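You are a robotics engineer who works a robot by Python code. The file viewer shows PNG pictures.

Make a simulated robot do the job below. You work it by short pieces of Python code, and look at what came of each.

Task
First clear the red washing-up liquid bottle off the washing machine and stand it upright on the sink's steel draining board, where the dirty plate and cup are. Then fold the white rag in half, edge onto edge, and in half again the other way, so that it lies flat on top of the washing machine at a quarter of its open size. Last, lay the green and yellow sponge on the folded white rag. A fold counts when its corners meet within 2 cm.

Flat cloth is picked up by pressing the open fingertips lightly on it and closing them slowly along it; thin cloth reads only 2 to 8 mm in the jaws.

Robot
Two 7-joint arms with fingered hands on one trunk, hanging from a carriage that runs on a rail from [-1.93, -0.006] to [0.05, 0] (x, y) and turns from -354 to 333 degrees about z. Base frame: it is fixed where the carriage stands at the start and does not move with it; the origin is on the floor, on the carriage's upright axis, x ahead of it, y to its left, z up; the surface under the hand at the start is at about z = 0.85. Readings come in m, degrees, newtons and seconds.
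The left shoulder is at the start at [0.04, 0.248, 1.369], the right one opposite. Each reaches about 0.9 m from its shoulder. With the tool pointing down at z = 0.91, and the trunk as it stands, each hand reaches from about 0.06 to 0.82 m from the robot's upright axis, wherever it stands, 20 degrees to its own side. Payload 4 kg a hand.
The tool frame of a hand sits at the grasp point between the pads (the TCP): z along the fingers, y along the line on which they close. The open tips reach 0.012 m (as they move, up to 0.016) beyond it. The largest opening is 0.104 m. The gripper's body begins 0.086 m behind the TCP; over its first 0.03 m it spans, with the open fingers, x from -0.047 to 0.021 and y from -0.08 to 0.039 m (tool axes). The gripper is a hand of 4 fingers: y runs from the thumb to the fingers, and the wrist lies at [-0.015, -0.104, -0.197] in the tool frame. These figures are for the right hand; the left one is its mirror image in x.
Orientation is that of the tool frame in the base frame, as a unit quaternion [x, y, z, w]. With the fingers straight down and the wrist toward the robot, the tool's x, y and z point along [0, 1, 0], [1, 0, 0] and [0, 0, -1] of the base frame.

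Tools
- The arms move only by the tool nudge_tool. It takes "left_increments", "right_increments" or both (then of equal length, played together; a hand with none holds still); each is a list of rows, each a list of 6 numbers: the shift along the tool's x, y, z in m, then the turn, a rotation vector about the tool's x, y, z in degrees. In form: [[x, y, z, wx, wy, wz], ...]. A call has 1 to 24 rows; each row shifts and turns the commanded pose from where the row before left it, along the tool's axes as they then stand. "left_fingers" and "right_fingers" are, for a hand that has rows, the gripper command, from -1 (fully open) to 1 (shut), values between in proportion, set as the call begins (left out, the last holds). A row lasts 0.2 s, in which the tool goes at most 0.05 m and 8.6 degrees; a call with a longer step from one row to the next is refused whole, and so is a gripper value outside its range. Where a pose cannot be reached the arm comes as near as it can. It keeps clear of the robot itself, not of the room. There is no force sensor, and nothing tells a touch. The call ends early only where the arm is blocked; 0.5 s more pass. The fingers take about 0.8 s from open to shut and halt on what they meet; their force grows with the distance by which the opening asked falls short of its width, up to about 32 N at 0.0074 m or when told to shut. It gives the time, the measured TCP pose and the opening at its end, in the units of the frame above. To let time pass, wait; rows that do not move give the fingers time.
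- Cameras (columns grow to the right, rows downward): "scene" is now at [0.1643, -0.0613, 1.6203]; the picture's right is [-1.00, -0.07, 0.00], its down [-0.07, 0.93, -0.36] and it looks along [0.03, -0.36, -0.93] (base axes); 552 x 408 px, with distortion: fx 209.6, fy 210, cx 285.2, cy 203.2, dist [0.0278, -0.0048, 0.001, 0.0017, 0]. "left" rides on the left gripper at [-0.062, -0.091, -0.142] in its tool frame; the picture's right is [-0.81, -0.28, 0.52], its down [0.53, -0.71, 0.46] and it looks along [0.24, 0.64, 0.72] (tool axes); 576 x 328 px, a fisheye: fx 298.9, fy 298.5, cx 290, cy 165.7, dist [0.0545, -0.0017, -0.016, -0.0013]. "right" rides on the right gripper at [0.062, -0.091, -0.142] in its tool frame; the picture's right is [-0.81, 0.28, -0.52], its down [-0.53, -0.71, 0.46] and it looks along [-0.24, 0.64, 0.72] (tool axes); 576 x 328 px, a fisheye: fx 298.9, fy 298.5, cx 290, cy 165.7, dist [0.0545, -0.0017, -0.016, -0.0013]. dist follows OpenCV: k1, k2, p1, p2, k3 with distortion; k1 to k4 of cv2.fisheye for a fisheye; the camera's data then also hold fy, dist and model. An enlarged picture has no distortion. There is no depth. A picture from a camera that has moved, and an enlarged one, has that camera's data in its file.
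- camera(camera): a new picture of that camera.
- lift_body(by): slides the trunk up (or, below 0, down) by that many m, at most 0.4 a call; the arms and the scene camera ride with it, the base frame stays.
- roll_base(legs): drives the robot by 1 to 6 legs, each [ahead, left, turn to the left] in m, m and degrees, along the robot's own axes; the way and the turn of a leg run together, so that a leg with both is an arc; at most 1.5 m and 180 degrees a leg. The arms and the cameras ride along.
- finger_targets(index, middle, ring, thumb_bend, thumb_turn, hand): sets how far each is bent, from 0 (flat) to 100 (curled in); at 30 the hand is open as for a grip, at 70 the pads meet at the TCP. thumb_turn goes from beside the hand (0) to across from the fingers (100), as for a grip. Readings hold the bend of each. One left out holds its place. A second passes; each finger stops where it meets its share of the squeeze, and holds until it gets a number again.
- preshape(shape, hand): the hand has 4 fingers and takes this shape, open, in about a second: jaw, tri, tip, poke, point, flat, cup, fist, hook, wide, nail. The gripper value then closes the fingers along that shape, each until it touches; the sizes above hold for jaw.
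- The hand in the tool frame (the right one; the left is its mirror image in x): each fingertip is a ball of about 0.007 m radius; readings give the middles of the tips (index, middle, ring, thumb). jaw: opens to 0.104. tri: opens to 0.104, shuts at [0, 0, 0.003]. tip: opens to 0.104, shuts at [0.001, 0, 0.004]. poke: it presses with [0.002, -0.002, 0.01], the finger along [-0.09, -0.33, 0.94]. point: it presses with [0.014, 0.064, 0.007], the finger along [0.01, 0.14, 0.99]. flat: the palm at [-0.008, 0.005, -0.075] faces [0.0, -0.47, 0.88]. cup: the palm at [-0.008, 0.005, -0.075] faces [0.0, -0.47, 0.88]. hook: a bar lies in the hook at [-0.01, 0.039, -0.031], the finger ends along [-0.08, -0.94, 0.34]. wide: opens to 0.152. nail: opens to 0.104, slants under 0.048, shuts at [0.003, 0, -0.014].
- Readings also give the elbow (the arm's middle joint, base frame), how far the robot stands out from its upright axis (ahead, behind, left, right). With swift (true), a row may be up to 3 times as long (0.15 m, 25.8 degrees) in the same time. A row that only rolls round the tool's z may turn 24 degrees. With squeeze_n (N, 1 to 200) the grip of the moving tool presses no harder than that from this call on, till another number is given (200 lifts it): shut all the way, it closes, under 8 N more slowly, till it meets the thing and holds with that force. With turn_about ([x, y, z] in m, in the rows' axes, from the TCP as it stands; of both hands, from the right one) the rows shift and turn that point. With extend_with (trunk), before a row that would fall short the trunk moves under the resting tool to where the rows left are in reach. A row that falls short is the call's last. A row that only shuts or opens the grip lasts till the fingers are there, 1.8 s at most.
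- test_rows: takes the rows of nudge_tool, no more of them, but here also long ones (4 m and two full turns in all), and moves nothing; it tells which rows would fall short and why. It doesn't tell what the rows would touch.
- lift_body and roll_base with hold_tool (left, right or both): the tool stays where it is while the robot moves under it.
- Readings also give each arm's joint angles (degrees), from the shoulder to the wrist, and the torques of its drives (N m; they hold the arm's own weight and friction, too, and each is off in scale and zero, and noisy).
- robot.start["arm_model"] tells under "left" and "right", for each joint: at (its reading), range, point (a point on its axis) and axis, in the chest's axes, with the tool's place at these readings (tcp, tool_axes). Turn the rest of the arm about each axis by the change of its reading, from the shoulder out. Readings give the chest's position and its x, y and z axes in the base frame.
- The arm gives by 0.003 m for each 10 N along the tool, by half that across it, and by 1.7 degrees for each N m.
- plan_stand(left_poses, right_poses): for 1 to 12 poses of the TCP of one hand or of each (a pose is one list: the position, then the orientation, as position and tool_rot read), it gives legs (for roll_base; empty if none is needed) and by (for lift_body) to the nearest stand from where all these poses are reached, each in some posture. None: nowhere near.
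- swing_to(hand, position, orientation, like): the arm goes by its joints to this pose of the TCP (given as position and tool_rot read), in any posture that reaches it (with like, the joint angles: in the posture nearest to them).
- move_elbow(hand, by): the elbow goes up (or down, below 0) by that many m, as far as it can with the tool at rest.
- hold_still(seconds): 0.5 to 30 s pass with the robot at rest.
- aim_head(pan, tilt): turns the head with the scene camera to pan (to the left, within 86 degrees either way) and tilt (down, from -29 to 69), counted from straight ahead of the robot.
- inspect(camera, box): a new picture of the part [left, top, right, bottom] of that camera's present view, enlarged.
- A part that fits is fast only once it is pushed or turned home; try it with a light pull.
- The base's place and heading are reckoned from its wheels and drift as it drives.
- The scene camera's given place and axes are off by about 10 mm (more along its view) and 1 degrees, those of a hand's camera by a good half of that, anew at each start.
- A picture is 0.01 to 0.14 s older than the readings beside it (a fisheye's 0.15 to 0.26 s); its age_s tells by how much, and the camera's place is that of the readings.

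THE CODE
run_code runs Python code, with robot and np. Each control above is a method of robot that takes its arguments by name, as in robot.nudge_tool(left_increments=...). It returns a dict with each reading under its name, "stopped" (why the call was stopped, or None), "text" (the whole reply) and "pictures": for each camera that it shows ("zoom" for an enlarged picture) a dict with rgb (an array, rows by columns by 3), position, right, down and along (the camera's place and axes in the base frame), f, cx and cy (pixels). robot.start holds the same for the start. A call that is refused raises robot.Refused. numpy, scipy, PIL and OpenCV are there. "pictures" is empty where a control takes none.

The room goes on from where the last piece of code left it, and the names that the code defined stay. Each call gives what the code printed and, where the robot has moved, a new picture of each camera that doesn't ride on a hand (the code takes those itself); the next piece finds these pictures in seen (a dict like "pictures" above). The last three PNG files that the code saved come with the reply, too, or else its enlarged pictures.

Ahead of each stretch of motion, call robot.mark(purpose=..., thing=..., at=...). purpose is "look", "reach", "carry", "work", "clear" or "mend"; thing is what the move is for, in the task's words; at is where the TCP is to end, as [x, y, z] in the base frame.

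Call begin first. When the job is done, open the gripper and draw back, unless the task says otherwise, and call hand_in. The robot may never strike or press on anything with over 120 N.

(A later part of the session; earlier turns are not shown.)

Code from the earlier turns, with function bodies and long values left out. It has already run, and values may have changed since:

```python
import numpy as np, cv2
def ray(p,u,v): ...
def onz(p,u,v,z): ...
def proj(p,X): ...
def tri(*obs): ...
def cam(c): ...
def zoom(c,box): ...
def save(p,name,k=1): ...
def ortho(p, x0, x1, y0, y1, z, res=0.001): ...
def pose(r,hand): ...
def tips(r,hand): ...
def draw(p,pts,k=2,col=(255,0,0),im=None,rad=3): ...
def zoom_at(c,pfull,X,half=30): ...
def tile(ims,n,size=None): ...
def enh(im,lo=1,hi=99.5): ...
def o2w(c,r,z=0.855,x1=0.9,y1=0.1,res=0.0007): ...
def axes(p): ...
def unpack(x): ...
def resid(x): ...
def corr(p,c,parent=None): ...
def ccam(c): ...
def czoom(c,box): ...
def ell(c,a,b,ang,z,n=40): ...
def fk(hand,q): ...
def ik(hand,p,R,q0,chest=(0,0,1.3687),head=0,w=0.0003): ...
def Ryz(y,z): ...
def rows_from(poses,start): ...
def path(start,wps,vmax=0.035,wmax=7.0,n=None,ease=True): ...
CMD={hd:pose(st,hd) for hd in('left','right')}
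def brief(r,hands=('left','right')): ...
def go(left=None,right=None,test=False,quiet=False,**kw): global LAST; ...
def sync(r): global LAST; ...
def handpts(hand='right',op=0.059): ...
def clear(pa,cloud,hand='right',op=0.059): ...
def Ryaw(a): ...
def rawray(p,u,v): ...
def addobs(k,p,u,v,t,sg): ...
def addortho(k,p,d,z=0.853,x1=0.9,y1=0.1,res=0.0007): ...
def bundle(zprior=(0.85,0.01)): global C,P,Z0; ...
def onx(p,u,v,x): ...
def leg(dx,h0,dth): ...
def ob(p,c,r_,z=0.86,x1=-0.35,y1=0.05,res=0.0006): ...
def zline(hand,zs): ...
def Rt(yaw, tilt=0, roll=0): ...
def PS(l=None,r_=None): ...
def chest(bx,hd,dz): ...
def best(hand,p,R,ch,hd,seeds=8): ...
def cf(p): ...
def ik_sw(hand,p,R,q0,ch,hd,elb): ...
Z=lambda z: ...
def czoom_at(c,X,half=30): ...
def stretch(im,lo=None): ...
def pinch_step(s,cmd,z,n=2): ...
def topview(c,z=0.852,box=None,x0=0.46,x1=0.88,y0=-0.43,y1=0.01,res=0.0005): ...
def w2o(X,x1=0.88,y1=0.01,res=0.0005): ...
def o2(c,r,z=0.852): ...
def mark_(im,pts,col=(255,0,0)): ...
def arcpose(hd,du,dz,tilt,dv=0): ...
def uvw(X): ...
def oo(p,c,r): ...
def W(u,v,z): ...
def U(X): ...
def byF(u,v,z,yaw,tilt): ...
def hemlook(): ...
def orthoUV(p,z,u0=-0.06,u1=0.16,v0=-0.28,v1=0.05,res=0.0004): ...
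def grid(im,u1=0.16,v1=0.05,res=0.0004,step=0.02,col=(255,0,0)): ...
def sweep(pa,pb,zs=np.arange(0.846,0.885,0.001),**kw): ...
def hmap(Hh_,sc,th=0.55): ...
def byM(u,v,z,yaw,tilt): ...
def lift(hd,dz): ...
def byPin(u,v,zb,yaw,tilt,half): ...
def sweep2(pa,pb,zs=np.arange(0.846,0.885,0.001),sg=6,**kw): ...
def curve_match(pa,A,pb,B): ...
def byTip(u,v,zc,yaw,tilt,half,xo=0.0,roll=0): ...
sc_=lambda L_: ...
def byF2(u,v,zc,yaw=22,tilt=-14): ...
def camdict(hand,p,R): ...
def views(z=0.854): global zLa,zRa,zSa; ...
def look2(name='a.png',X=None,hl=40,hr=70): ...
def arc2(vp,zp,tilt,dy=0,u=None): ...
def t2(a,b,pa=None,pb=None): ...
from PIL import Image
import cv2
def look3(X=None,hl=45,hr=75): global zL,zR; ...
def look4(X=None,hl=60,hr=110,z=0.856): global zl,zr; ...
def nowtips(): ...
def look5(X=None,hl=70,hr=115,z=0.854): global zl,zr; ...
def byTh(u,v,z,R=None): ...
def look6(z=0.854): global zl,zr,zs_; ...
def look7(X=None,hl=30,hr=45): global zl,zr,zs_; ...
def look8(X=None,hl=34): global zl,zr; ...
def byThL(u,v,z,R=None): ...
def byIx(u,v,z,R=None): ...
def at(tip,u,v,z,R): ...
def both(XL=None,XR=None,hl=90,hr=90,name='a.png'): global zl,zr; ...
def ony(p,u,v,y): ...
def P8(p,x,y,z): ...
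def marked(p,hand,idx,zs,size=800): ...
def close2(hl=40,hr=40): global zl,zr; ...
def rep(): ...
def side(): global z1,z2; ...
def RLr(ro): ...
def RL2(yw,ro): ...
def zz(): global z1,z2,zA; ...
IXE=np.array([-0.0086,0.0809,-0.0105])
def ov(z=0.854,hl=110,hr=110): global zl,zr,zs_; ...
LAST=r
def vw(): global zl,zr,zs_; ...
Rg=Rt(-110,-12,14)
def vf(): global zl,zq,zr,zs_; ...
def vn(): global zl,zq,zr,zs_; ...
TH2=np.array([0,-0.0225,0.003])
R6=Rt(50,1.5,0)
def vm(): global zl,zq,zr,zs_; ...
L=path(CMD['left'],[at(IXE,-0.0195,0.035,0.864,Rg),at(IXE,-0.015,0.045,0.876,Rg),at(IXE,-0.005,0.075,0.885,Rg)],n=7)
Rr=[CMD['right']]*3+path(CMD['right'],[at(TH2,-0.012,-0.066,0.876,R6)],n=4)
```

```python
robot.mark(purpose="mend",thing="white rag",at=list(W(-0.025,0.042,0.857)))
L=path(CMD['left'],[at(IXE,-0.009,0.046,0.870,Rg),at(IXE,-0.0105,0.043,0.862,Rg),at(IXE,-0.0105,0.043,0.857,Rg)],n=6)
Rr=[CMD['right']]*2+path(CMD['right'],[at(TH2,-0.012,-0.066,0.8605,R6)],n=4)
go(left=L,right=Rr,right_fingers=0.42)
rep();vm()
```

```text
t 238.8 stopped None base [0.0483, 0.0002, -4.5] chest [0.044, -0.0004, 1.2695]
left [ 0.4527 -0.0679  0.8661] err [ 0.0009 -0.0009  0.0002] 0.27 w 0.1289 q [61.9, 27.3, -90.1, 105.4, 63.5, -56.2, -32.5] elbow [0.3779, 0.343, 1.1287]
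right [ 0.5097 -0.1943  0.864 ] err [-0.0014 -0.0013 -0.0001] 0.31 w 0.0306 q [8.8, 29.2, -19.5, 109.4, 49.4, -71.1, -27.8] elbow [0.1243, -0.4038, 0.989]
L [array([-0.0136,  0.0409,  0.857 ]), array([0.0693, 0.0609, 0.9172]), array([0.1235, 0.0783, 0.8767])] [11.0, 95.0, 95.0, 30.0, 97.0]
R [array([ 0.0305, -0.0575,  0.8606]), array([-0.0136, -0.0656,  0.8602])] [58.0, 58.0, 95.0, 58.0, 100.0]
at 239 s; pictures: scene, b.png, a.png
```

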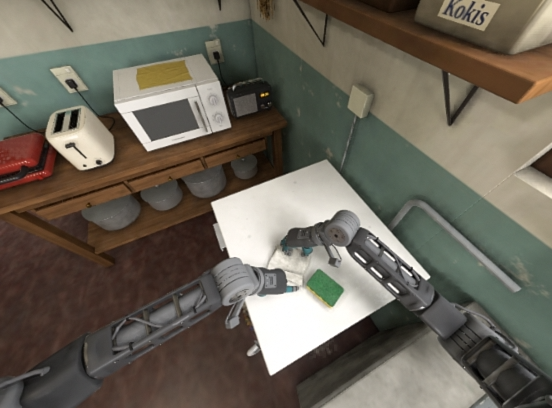

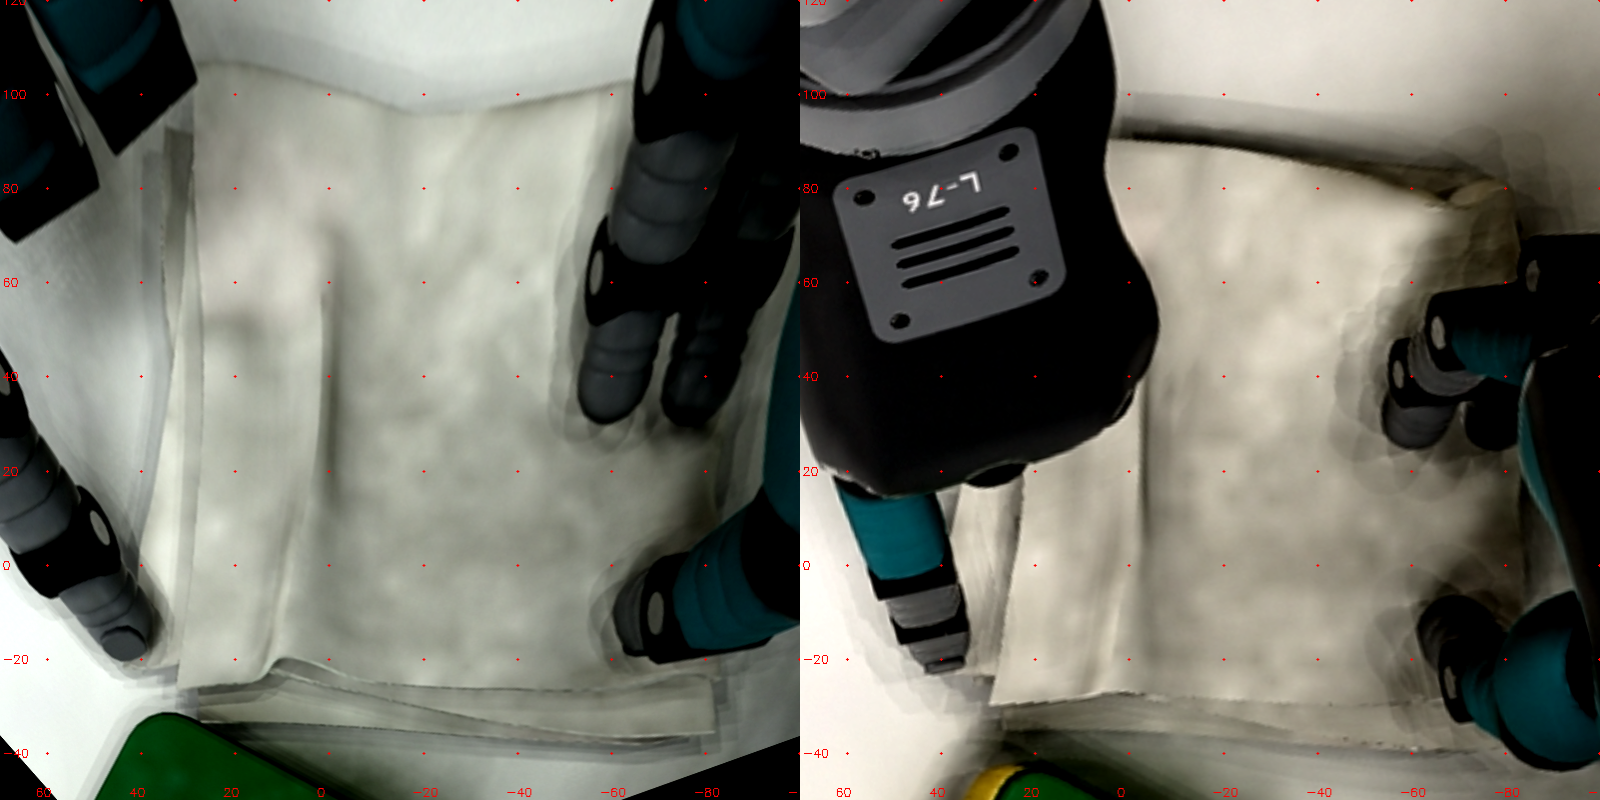

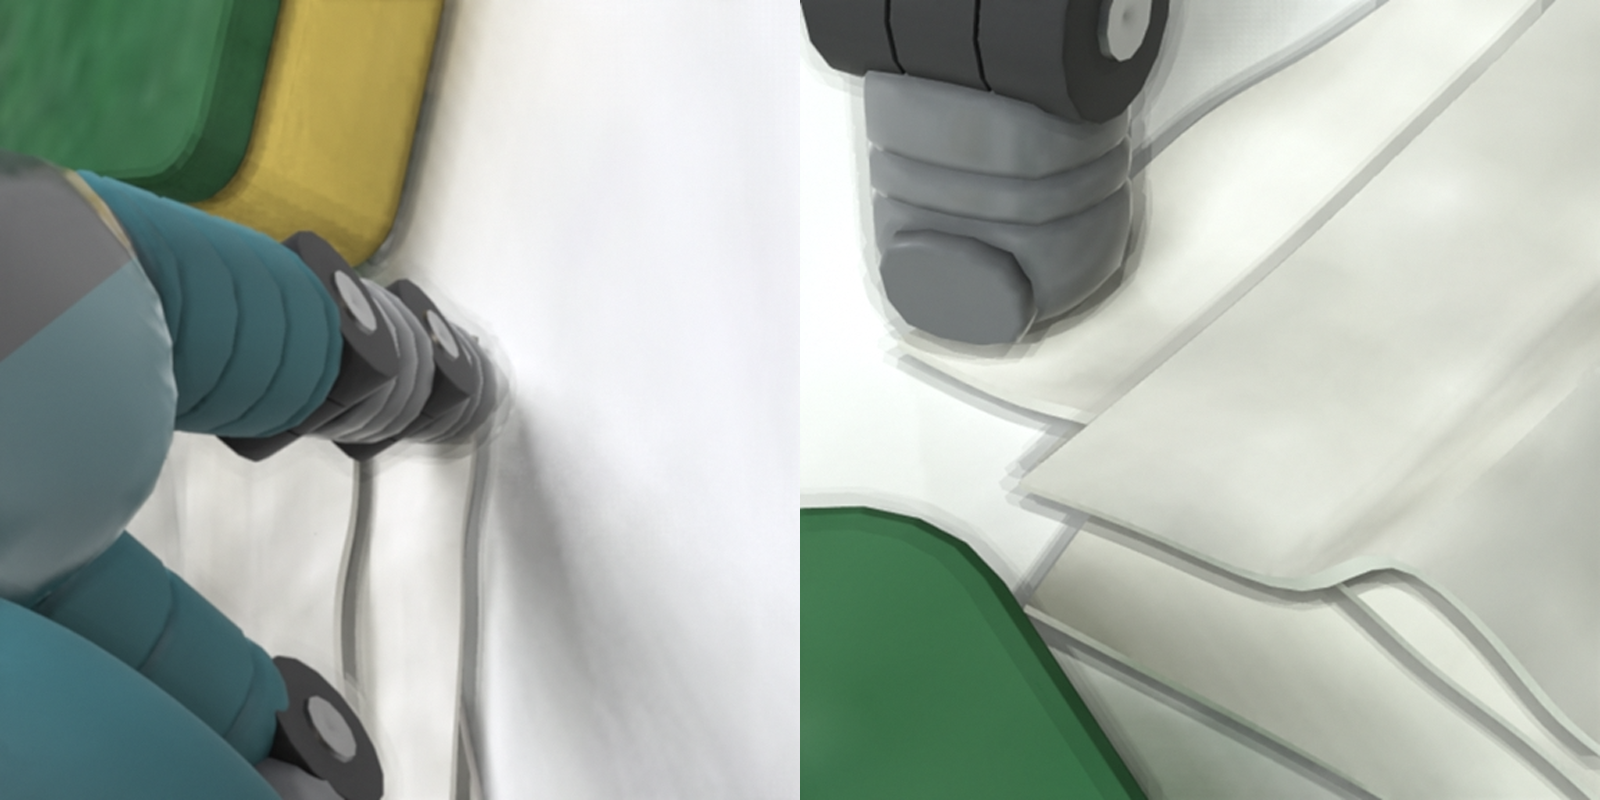

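```python
L=path(CMD['left'],[at(IXE,-0.0245,0.042,0.857,Rg)],n=6)
go(left=L)
rep();vm()
```

```text
t 240.2 stopped None base [0.0483, 0.0002, -4.4] chest [0.0441, -0.0004, 1.2694]
left [ 0.4439 -0.0793  0.8644] err [ 0.0003 -0.0009 -0.0015] 0.27 w 0.1289 q [61.5, 25.7, -90.2, 105.3, 62.1, -56.6, -30.5] elbow [0.3788, 0.3348, 1.1237]
L [array([-0.028 ,  0.0404,  0.8553]), array([0.0549, 0.0603, 0.9155]), array([0.1091, 0.0778, 0.875 ])] [11.0, 95.0, 95.0, 30.0, 97.0]
R [array([ 0.0305, -0.0576,  0.8604]), array([-0.0135, -0.0657,  0.86  ])] [58.0, 58.0, 95.0, 57.0, 100.0]
at 240 s; pictures: scene, b.png, a.png
```

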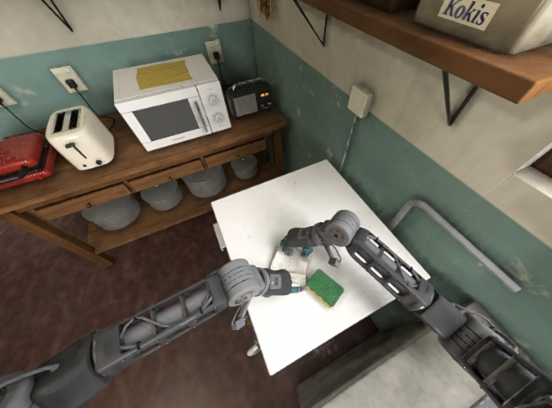

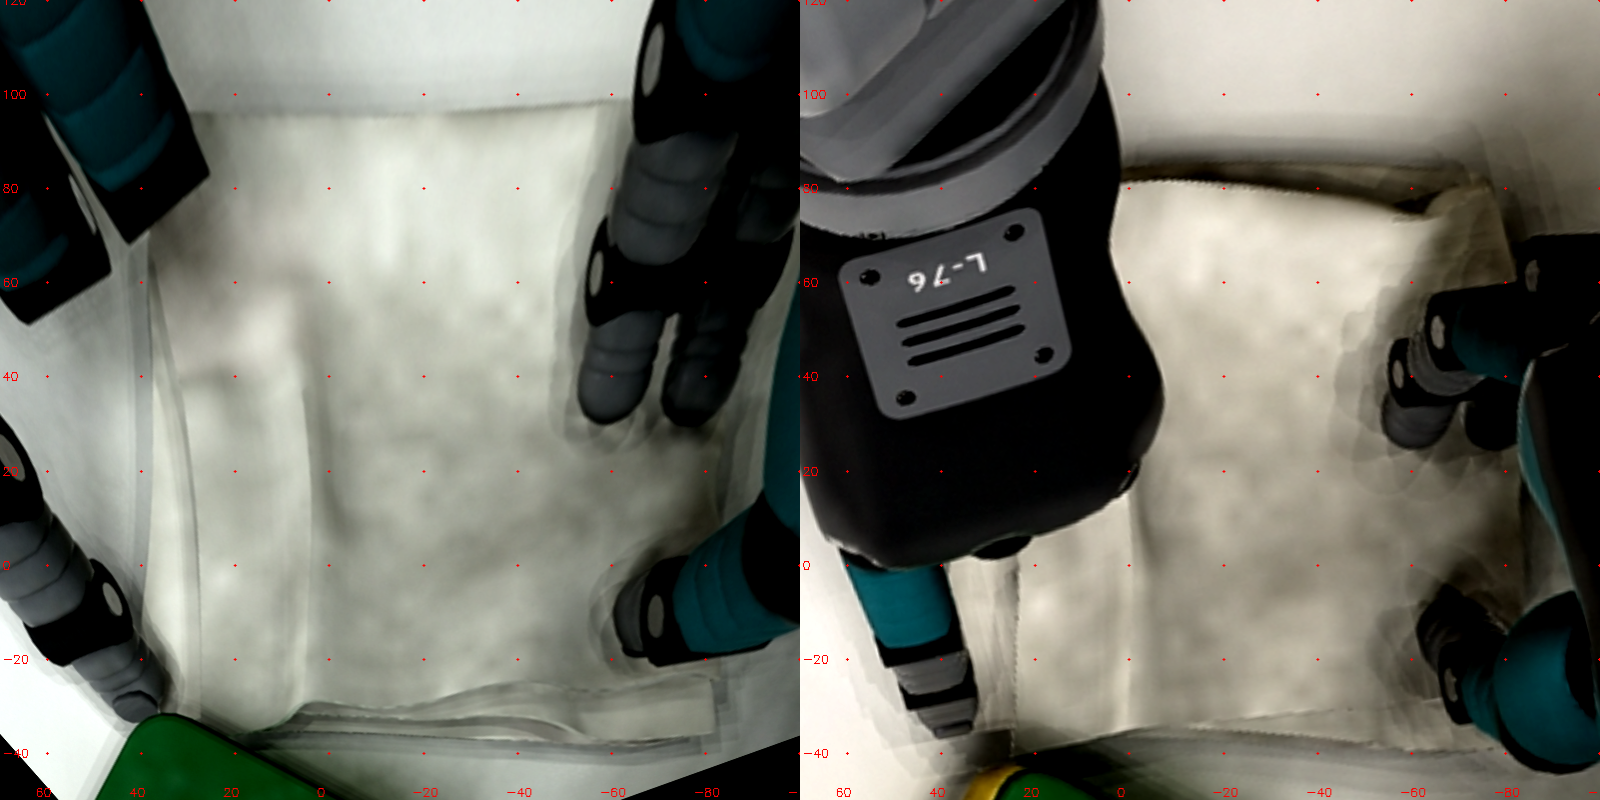

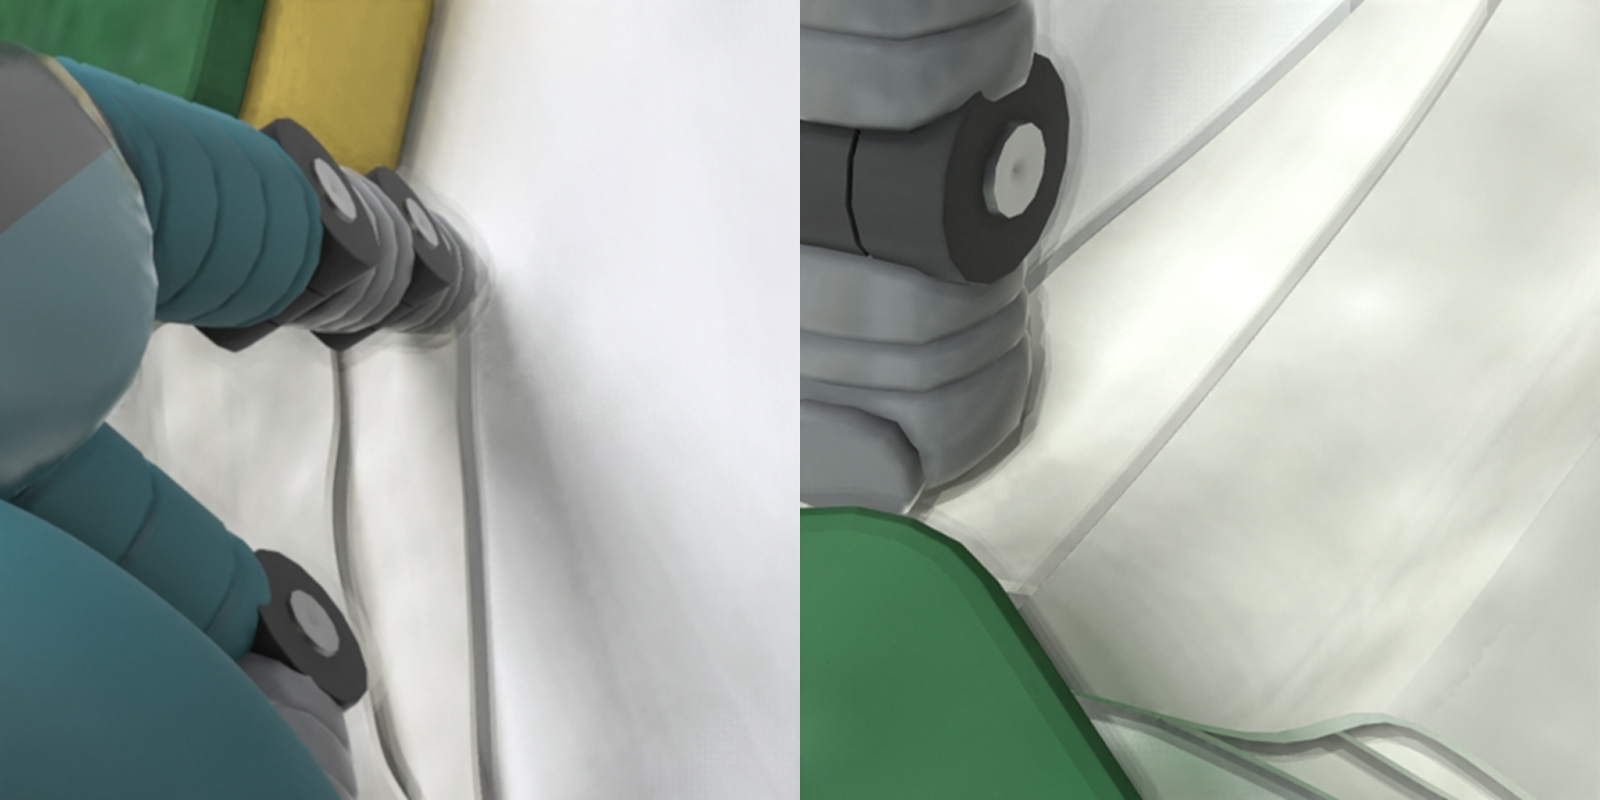

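```python
robot.mark(purpose="clear",thing="white rag",at=list(W(-0.01,0.07,0.89)))
L=[at(IXE,-0.0245,0.042,z,Rg) for z in (0.8585,0.8605,0.864,0.869)]+path(at(IXE,-0.0245,0.042,0.869,Rg),[at(IXE,-0.018,0.052,0.882,Rg),at(IXE,-0.005,0.08,0.89,Rg)],n=4)
Rr=[CMD['right']]*4+path(CMD['right'],[at(TH2,-0.012,-0.066,0.876,R6)],n=4)
go(left=L,right=Rr,right_fingers=0.42)
rep();vm()
```

```text
t 242.4 stopped None base [0.0483, 0.0003, -4.4] chest [0.0438, -0.0002, 1.2694]
left [ 0.4261 -0.04    0.8981] err [-0.0008 -0.0009 -0.0008] 0.05 w 0.1288 q [62.9, 33.7, -88.7, 115.8, 63.1, -59.4, -28.9] elbow [0.371, 0.3791, 1.1362]
right [ 0.5093 -0.1929  0.8785] err [-0.0018  0.0001 -0.0011] 0.31 w 0.0295 q [9.6, 29.6, -19.3, 110.7, 49.7, -72.7, -26.6] elbow [0.1272, -0.4085, 0.99]
L [array([-0.0078,  0.0797,  0.8892]), array([0.0735, 0.0991, 0.9492]), array([0.1279, 0.1165, 0.9089])] [11.0, 95.0, 95.0, 30.0, 97.0]
R [array([ 0.0313, -0.0563,  0.8751]), array([-0.0128, -0.0644,  0.8748])] [58.0, 58.0, 95.0, 59.0, 100.0]
at 242 s; pictures: scene, b.png, a.png
```

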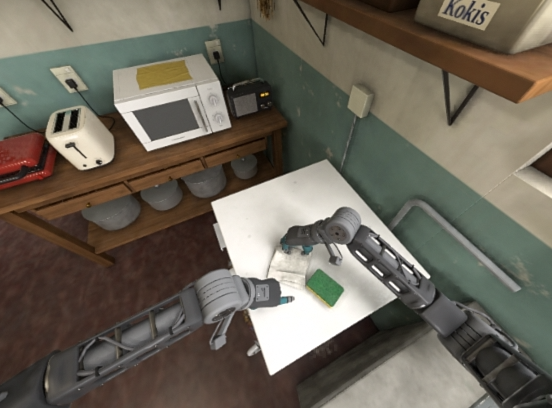

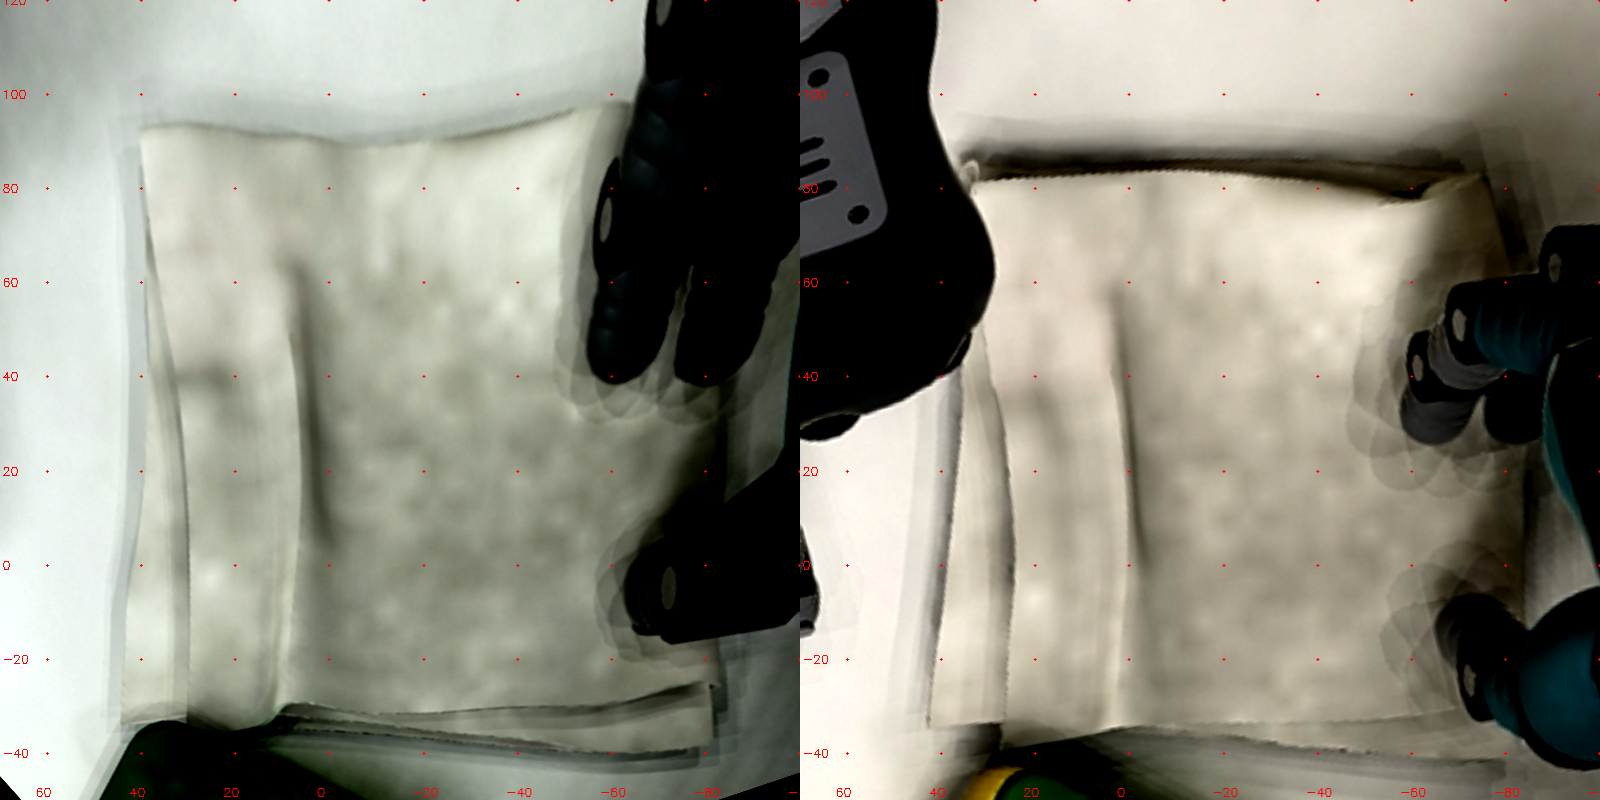

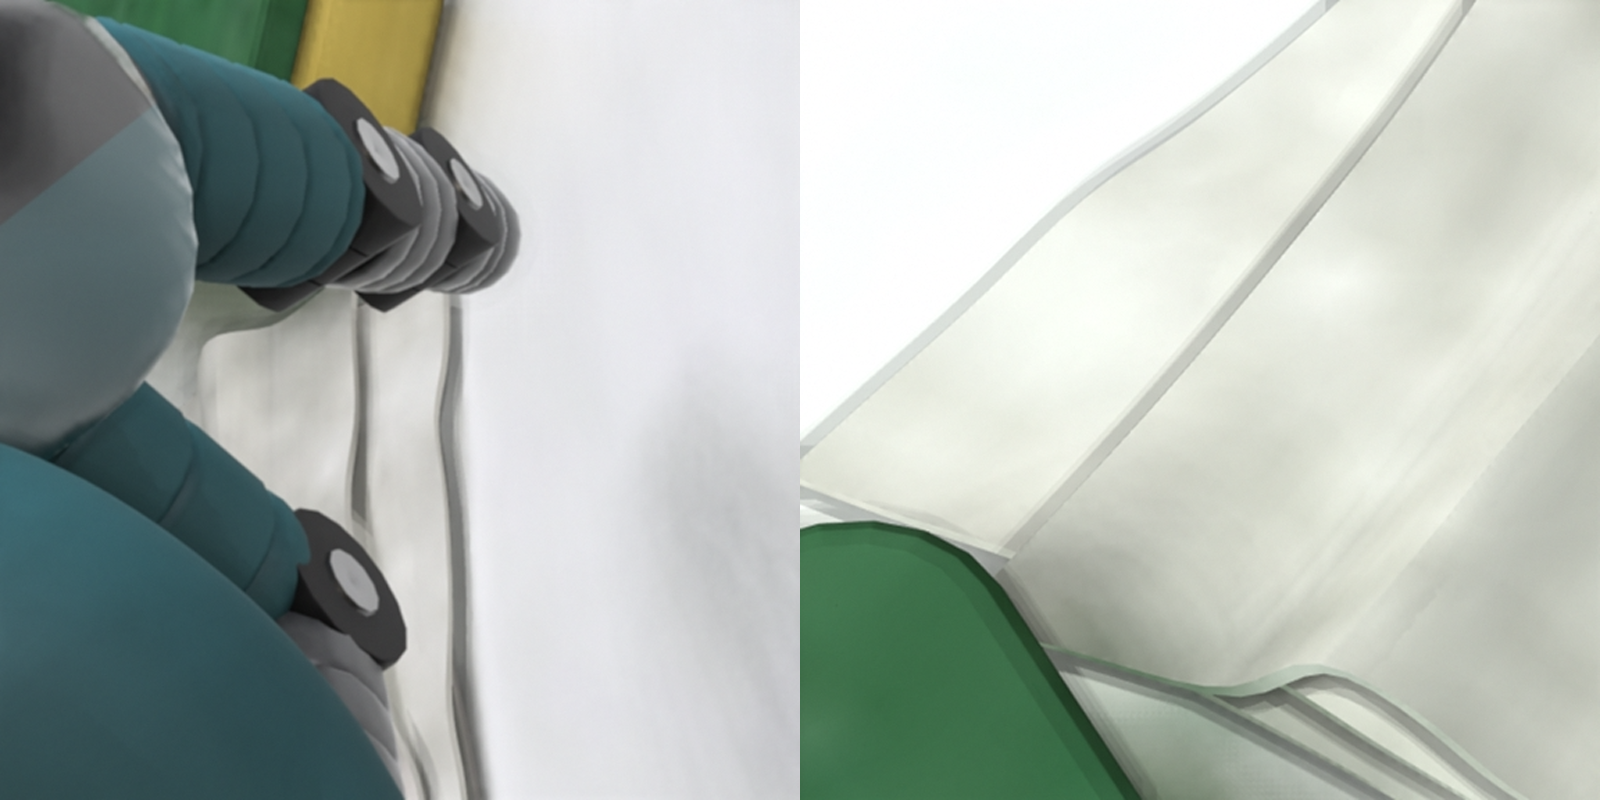

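```python
z1=czoom_at('scene',W(-0.033,0.033,0.855),16)
z2=czoom_at('right',W(-0.033,0.03,0.855),40)
z3=czoom_at('scene',[0.375,-0.225,0.87],34)
z4=czoom_at('right',W(-0.07,0.02,0.87),160)
def up(p): return cv2.resize(p['rgb'],(800,800),interpolation=cv2.INTER_CUBIC)
Image.fromarray(np.hstack([stretch(up(z1)),up(z2)])).save('a.png')
Image.fromarray(np.hstack([up(z3),up(z4)])).save('b.png')
```

```text
at 242 s; pictures: a.png, b.png
```

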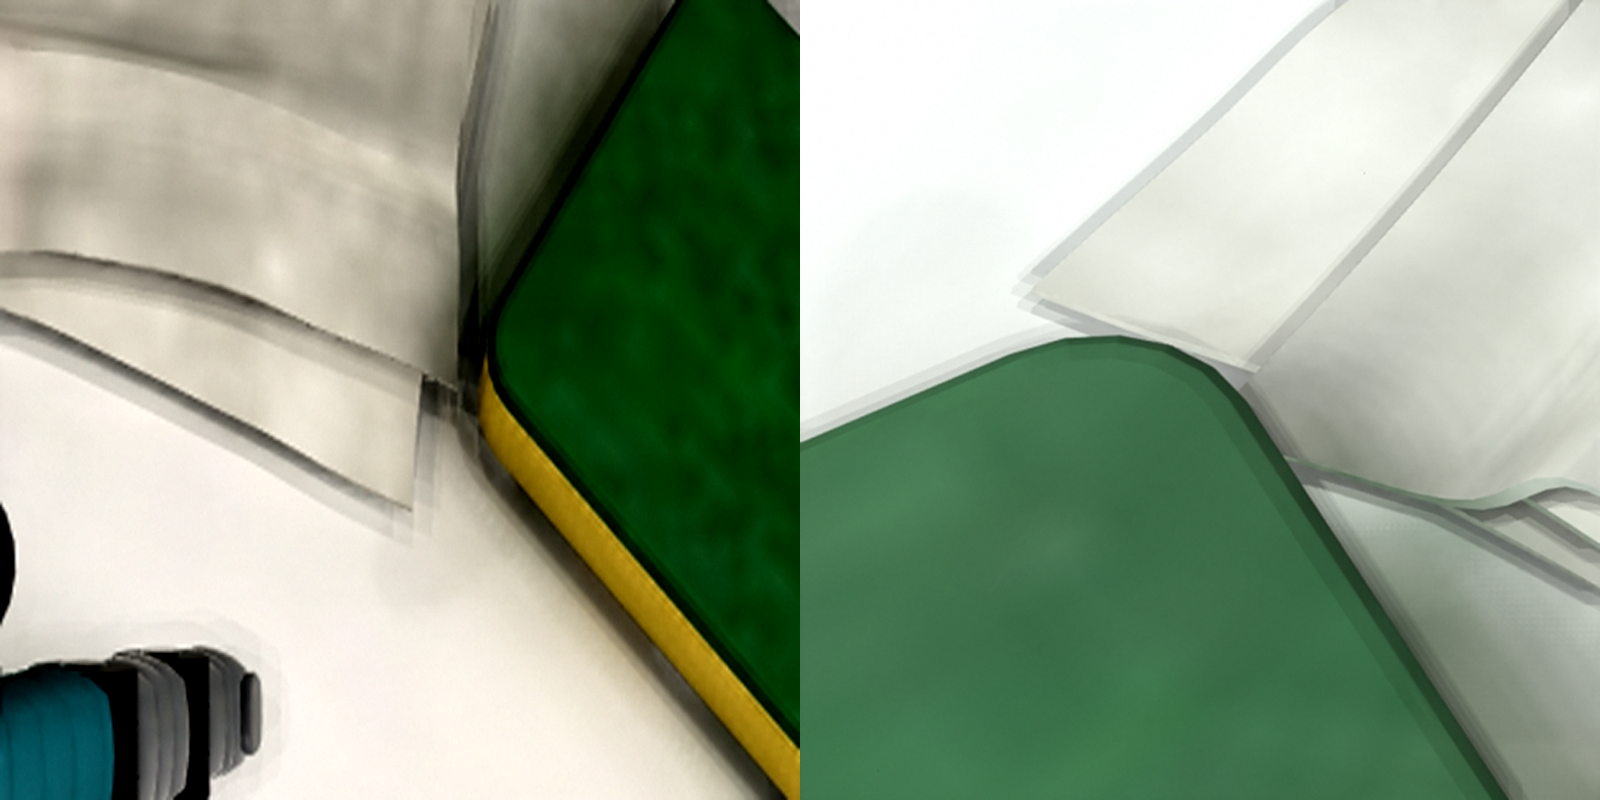

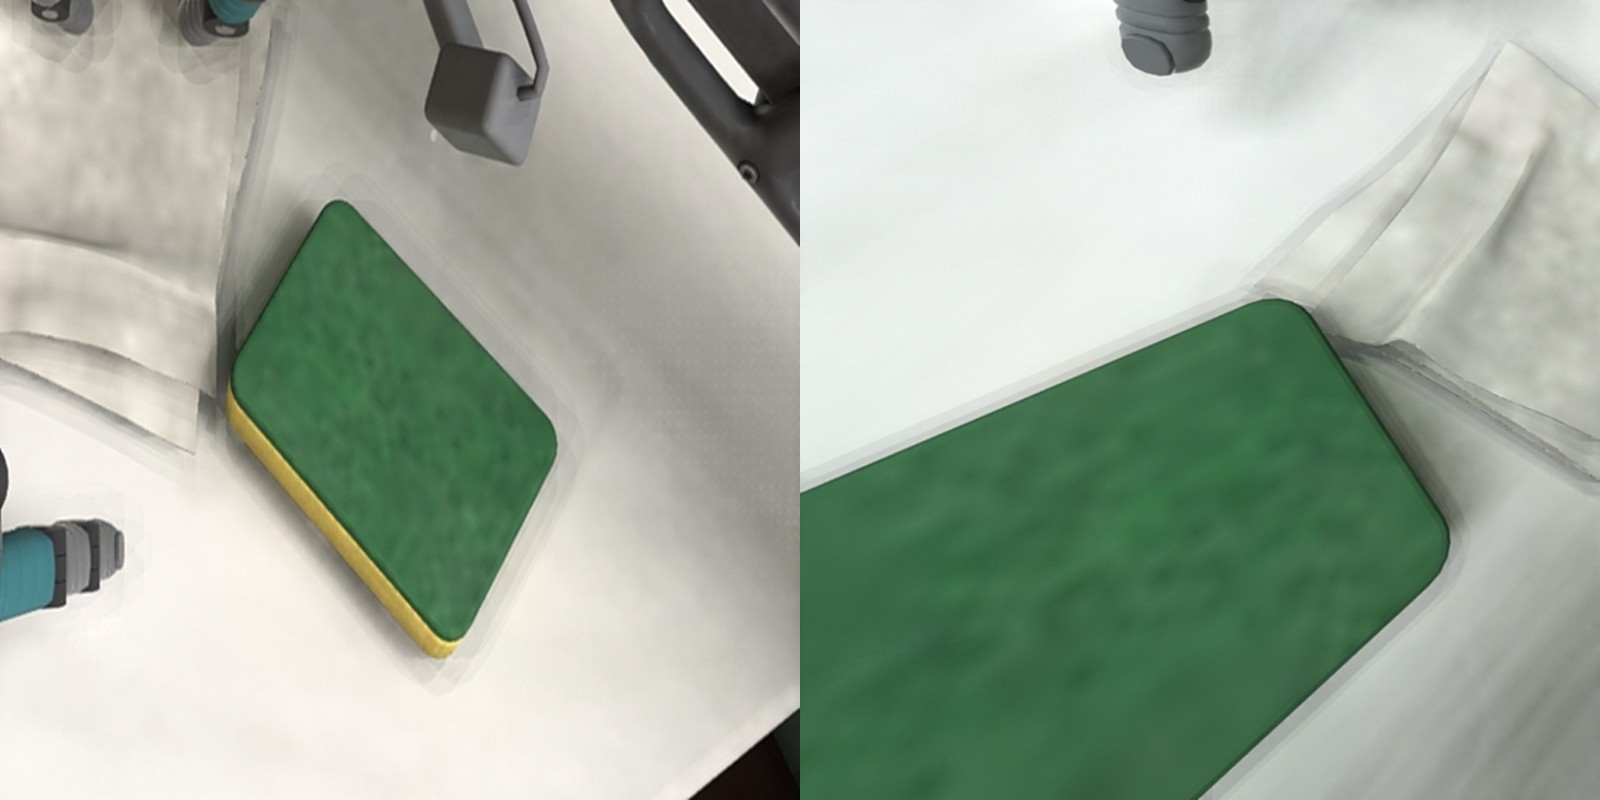

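```python
def X8(p,x,y,z):
    s_=p['rgb'].shape[1]/800; s2=p['rgb'].shape[0]/800
    return onz(p,(x+.5)*s_-.5,(y+.5)*s2-.5,z)
print('F1',P8(z1,410,510,0.852),'F2',P8(z1,457,387,0.855))
print('F1 r',P8(z2,1030-800,292,0.852))
cs=np.array([X8(z3,*q,0.882) for q in [(338,190),(564,440),(450,654),(223,378)]])
print(cs.round(4),cs.mean(0).round(4),U(cs.mean(0)))
for i in range(4):
    d=cs[(i+1)%4]-cs[i];print(round(np.linalg.norm(d),4),round(np.degrees(np.arctan2(d[1],d[0])),1))
# right cam
for z in (0.878,0.882,0.886):
    a=X8(z4,1292-800,285,z);b=X8(z4,1462-800,548,z);c=X8(z4,0,492,z);d=X8(z4,1200-800,798,z)
    print(z,a.round(4),b.round(4),np.linalg.norm(a-b).round(4),np.degrees(np.arctan2(*(a-c)[[1,0]])).round(1),np.degrees(np.arctan2(*(b-d)[[1,0]])).round(1), '| scene',X8(z3,223,378,z).round(4),X8(z3,338,190,z).round(4))
print(LAST['left_fingertips'],CMD['left'][0],CMD['right'][0])
print(LAST['text'])
```

```text
F1 [-0.0345  0.0425  0.852 ] F2 [-0.0393  0.0274  0.855 ]
F1 r [-0.0334  0.0449  0.852 ]
[[ 0.4288 -0.2305  0.882 ]
 [ 0.3419 -0.2652  0.882 ]
 [ 0.3182 -0.2044  0.882 ]
 [ 0.4052 -0.1707  0.882 ]] [ 0.3735 -0.2177  0.882 ] [-0.0966  0.0238  0.882 ]
0.0935 -158.2
0.0653 111.4
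0.0933 21.1
0.0643 -68.5
0.878 [ 0.4047 -0.1669  0.878 ] [ 0.4292 -0.2275  0.878 ] 0.0654 22.0 23.9 | scene [ 0.406  -0.1715  0.878 ] [ 0.4297 -0.2316  0.878 ]
0.882 [ 0.4046 -0.1685  0.882 ] [ 0.4283 -0.2273  0.882 ] 0.0634 22.0 23.9 | scene [ 0.4052 -0.1707  0.882 ] [ 0.4288 -0.2305  0.882 ]
0.886 [ 0.4045 -0.1701  0.886 ] [ 0.4274 -0.2271  0.886 ] 0.0615 22.0 23.9 | scene [ 0.4045 -0.17    0.886 ] [ 0.4279 -0.2294  0.886 ]
[[-0.0087, 0.0825, -0.0108], [0.0103, -0.0112, -0.0488], [0.0248, -0.0067, -0.0544], [-0.0001, -0.0587, 0.0014]] [ 0.4269 -0.0391  0.8989] [ 0.5111 -0.193   0.8796]
time_s: 242.4
left_position: [0.4261, -0.04, 0.8981]
left_tool_rot: [0.97, -0.184, 0.137, -0.081]
left_width: 0.1288
left_shape: fingers
left_bend: [11.0, 95.0, 95.0, 30.0, 97.0]
left_fingertips: [[-0.0087, 0.0825, -0.0108], [0.0103, -0.0112, -0.0488], [0.0248, -0.0067, -0.0544], [-0.0001, -0.0587, 0.0014]]
left_joint angles: [62.9, 33.7, -88.7, 115.8, 63.1, -59.4, -28.9]
left_joint torques: [14.33, -1.15, 7.31, 2.72, 0.08, 0.39, 0.0]
left_elbow: [0.371, 0.3791, 1.1362]
right_position: [0.5093, -0.1929, 0.8785]
right_tool_rot: [0.344, 0.939, 0.014, 0.004]
right_width: 0.0295
right_shape: tri
right_bend: [58.0, 58.0, 95.0, 59.0, 100.0]
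right_fingertips: [[0.0085, 0.0218, 0.0041], [-0.0083, 0.0218, 0.0033], [-0.0248, -0.0074, -0.0554], [0.0, -0.0222, 0.0031]]
right_joint angles: [9.6, 29.6, -19.3, 110.7, 49.7, -72.7, -26.6]
right_joint torques: [9.88, 3.52, 5.19, 6.04, 0.24, 0.5, -0.1]
right_elbow: [0.1272, -0.4085, 0.99]
left joints allow a turn about the tool's z of: [180.0, -160.0]
right joints allow a turn about the tool's z of: [110.0, -180.0]
trunk travel left (down, up): [-0.39, 0.373]
robot x, y, heading: [0.0483, 0.0003, -4.4]
stands out: [0.535, 0.094, 0.465, 0.477]
chest position: [0.0438, -0.0002, 1.2694]
chest axes: [[0.997, -0.0776, 0.0], [0.0776, 0.997, 0.0], [0.0, 0.0, 1.0]]
head pan, tilt: [-21.9, 55.1]
at 242 s; pictures: none, as the robot has not moved
```

```python
SP=np.array([0.3738,-0.2165,0.0])
Rs=Rt(-68.5,0,0)
RP=(np.array([0.62,-0.32,1.0]),Rt(35,0,0))
Lw=[(np.array([0.405,-0.10,0.925]),Rt(-95,-7,8)),(SP+[0.004,0.02,0.925],Rt(-72,-1,1)),(SP+[0,0,0.908],Rs)]
L=path(CMD['left'],Lw,n=11)
Rr=path(CMD['right'],[(np.array([0.53,-0.215,0.92]),Rt(47,1,0)),RP],n=8);Rr=Rr+[Rr[-1]]*3
go(left=L,right=Rr,test=True)
Rpl=Rt(-39.8,0,0)
r=robot.test_rows(left_increments=rows_from(L+[(SP+[0,0,0.871],Rs),(SP+[0,0,0.92],Rs),(W(0.025,-0.027,0.92),Rpl),(W(0.025,-0.027,0.878),Rpl)],CMD['left']));print(r['text'])
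print([ (j['range']) for j in robot.start['arm_model']['left']['joints']] if 'joints' in robot.start['arm_model']['left'] else robot.start['arm_model']['left'])
```

```text
every row is in reach
left fingertips at the last pose, as now bent (base frame): [[0.396, -0.298, 0.919], [0.379, -0.203, 0.956], [0.394, -0.202, 0.962], [0.352, -0.163, 0.905]]
right fingertips at the last pose, as now bent (base frame): [[0.631, -0.3, 0.994], [0.641, -0.314, 0.994], [0.627, -0.345, 1.054], [0.6, -0.333, 0.995]]
every row is in reach
left fingertips at the last pose, as now bent (base frame): [[0.548, -0.218, 0.889], [0.488, -0.143, 0.926], [0.501, -0.134, 0.932], [0.445, -0.12, 0.875]]
{'at': [41.6, 0.61, -52.91, 112.71, 4.45, -114.94, 54.69], 'range': [[-66.0, 170.0], [-23.0, 147.0], [-147.0, 147.0], [2.0, 144.0], [-164.0, 164.0], [-115.0, 115.0], [-172.0, 172.0]], 'point': [[0.04, 0.1765, 0.0], [0.04, 0.2483, 0.0], [0.1046, 0.2493, -0.0728], [0.2695, 0.2272, -0.2305], [0.3123, 0.1348, -0.1737], [0.3517, -0.0421, -0.0178], [0.3848, -0.0421, -0.0617]], 'axis': [[0.0, -1.0, 0.0], [0.7478, 0.0, 0.6639], [-0.6639, -0.0107, 0.7478], [-0.5923, -0.603, -0.5344], [-0.1649, 0.74, -0.6521], [-0.6517, -0.578, -0.4911], [-0.6017, -0.0001, 0.7987]], 'slides': [False, False, False, False, False, False, False], 'tcp': [0.4561, -0.057, -0.2151], 'tool_axes': [[-0.0001, 1.0, 0.0001], [1.0, 0.0001, -0.0001], [-0.0001, 0.0001, -1.0]]}
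at 242 s; pictures: scene
```

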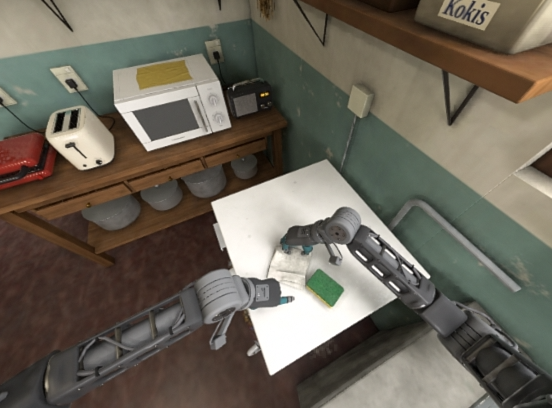

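```python
robot.mark(purpose="reach",thing="green and yellow sponge",at=[0.3738,-0.2165,0.871])
go(left=L,right=Rr,left_fingers=-0.8,right_fingers=-1)
rep();print(LAST['left_shape'],LAST['left_fingertips'])
z5=czoom_at('left',W(-0.033,0.03,0.854),40); z6=ccam('left'); z7=czoom_at('scene',W(0.02,-0.02,0.856),40)
Image.fromarray(np.hstack([up(z5),up(z7)])).save('a.png')
Image.fromarray(cv2.resize(z6['rgb'],None,fx=2,fy=2)).save('b.png')
```

```text
t 245.1 stopped None base [0.0483, 0.0002, -4.4] chest [0.0432, 0.0001, 1.2681]
left [ 0.3727 -0.2184  0.9055] err [-0.0011 -0.0019 -0.0025] 0.34 w 0.0921 q [52.6, 7.4, -84.7, 103.7, 35.7, -65.2, 30.2] elbow [0.3632, 0.2354, 1.0714]
right [ 0.6173 -0.3207  0.9968] err [-0.0027 -0.0007 -0.0032] 0.41 w 0.0974 q [31.6, 32.6, -12.4, 95.1, 54.3, -83.8, -21.6] elbow [0.222, -0.432, 1.0482]
L [array([-0.1316, -0.0194,  0.9018]), array([-0.1157, -0.0281,  0.9016]), array([-0.0714,  0.0713,  0.9025])] [34.0, 34.0, 95.0, 36.0, 98.0]
R [array([ 0.0367, -0.2357,  0.9934]), array([-0.077 , -0.2142,  0.9944])] [31.0, 30.0, 95.0, 34.0, 98.0]
tri [[-0.0086, 0.0544, 0.0038], [0.0095, 0.0543, 0.004], [0.0248, -0.0067, -0.0544], [0.0001, -0.0541, 0.0029]]
at 248 s; pictures: scene, a.png, b.png
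```

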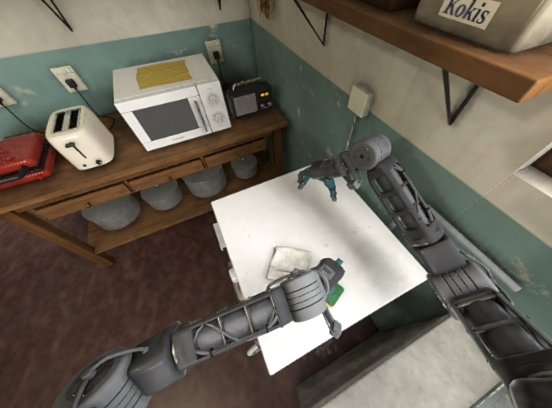

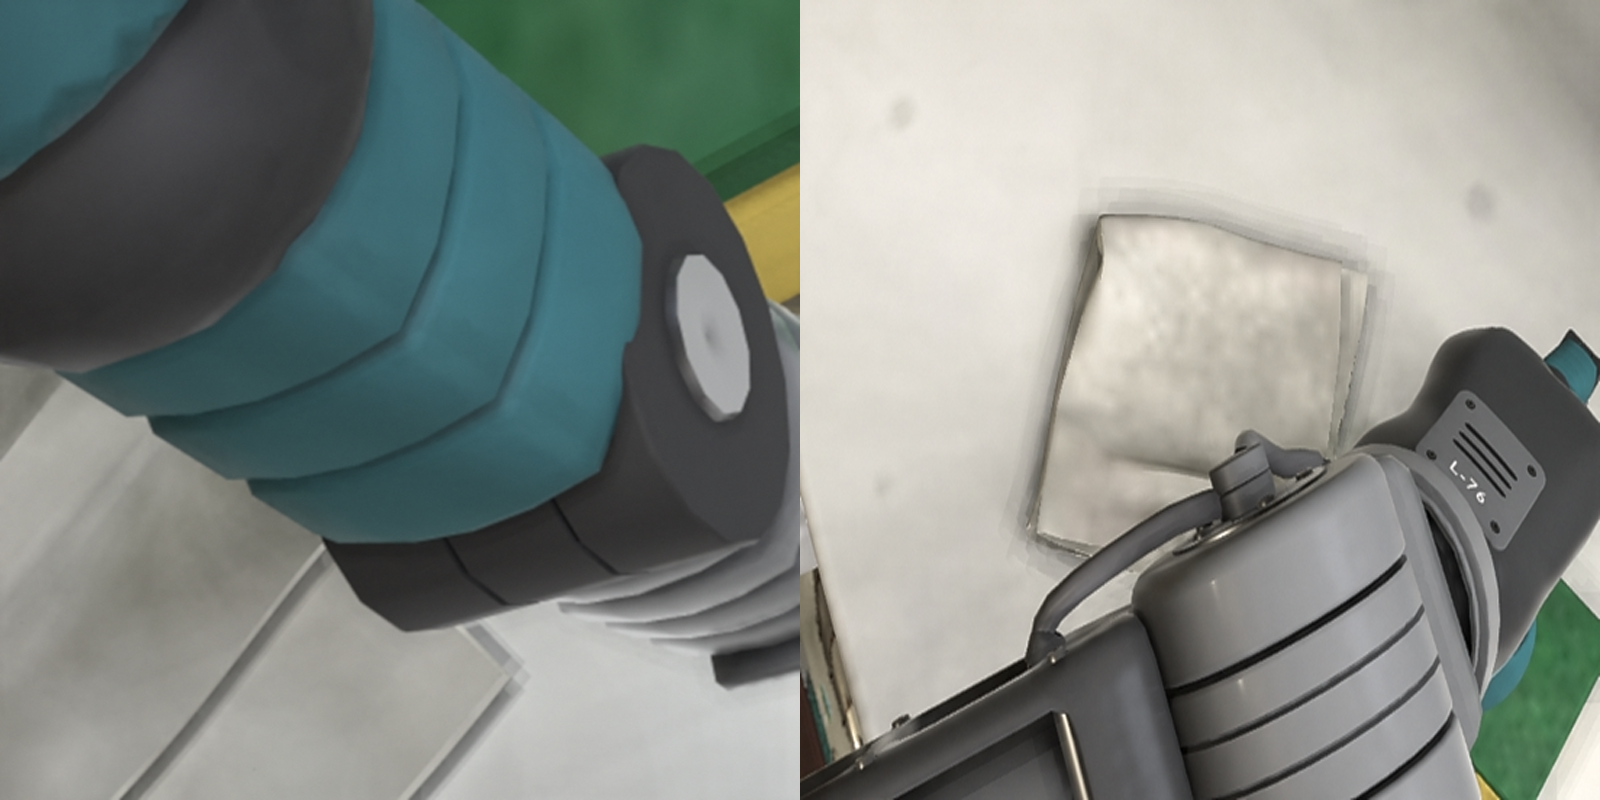

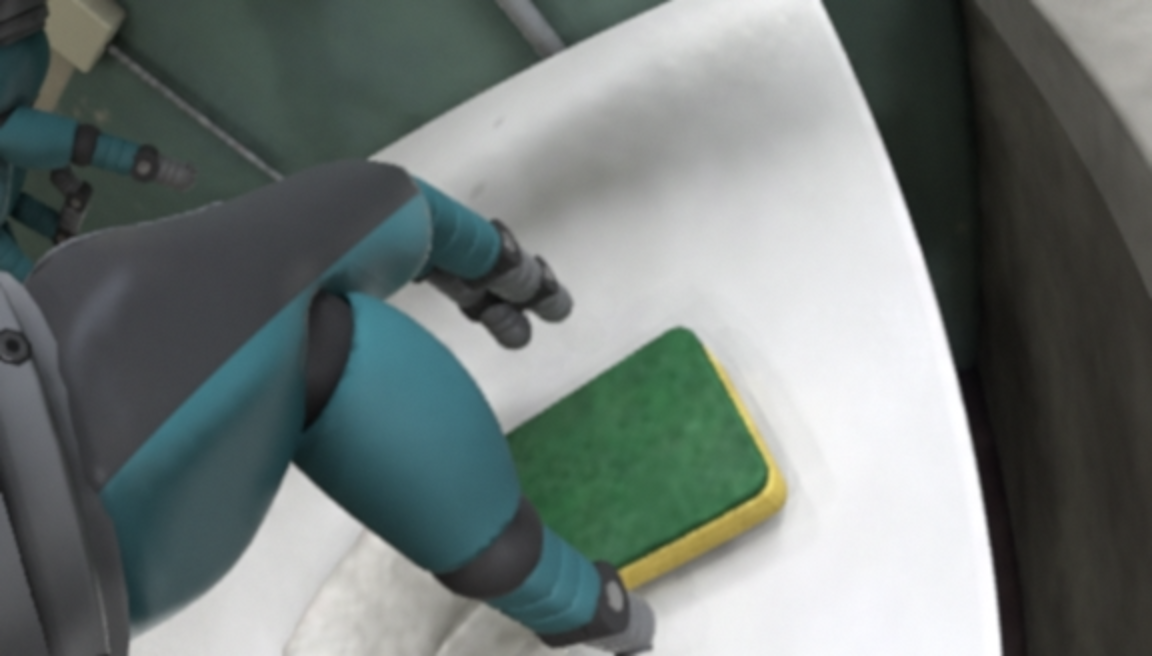

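```python
c1=onz(z6,684/2,320/2,0.882);c2=onz(z6,774/2,479/2,0.882);print(c1,c2)
ax=np.array([np.cos(np.radians(21.5)),np.sin(np.radians(21.5)),0])
ctr=(c1+c2)/2+0.0467*ax;print(ctr)
if np.linalg.norm(ctr[:2]-SP[:2])<0.007:
    G=np.r_[(ctr[:2]+SP[:2])/2+[0.001,0.001],0.8725]
    go(left=path(CMD['left'],[(G,Rs)],n=4))
    go(left=[CMD['left']],left_fingers=1,squeeze_n=6)
    rep();print(LAST['left_width'])
    z5=czoom_at('left',W(-0.033,0.03,0.854),40); z6=ccam('left')
    Image.fromarray(up(z5)).save('a.png')
    Image.fromarray(cv2.resize(z6['rgb'],None,fx=2,fy=2)).save('b.png')
```

```text
[ 0.3456 -0.2647  0.882 ] [ 0.3206 -0.2061  0.882 ]
[ 0.3766 -0.2183  0.882 ]
t 251.2 stopped None base [0.0483, 0.0002, -4.4] chest [0.0433, 0.0001, 1.2681]
left [ 0.3759 -0.2188  0.8715] err [-0.0003 -0.0024 -0.001 ] 0.18 w 0.0921 q [50.0, 7.6, -86.4, 100.3, 33.1, -61.6, 29.7] elbow [0.3542, 0.2377, 1.0613]
t 253.3 stopped None base [0.0483, 0.0002, -4.4] chest [0.0433, 0.0001, 1.2681]
left [ 0.3759 -0.2189  0.8714] err [-0.0003 -0.0025 -0.0011] 0.18 w 0.056 q [50.0, 7.6, -86.4, 100.3, 33.0, -61.5, 29.7] elbow [0.3542, 0.2377, 1.0613]
L [array([-0.1204, -0.0051,  0.8673]), array([-0.1047, -0.0134,  0.8661]), array([-0.0789,  0.0526,  0.8684])] [48.0, 49.0, 95.0, 48.0, 100.0]
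R [array([ 0.0368, -0.2357,  0.9935]), array([-0.0769, -0.2142,  0.9945])] [31.0, 30.0, 95.0, 34.0, 98.0]
0.056
at 255 s; pictures: scene, a.png, b.png
```

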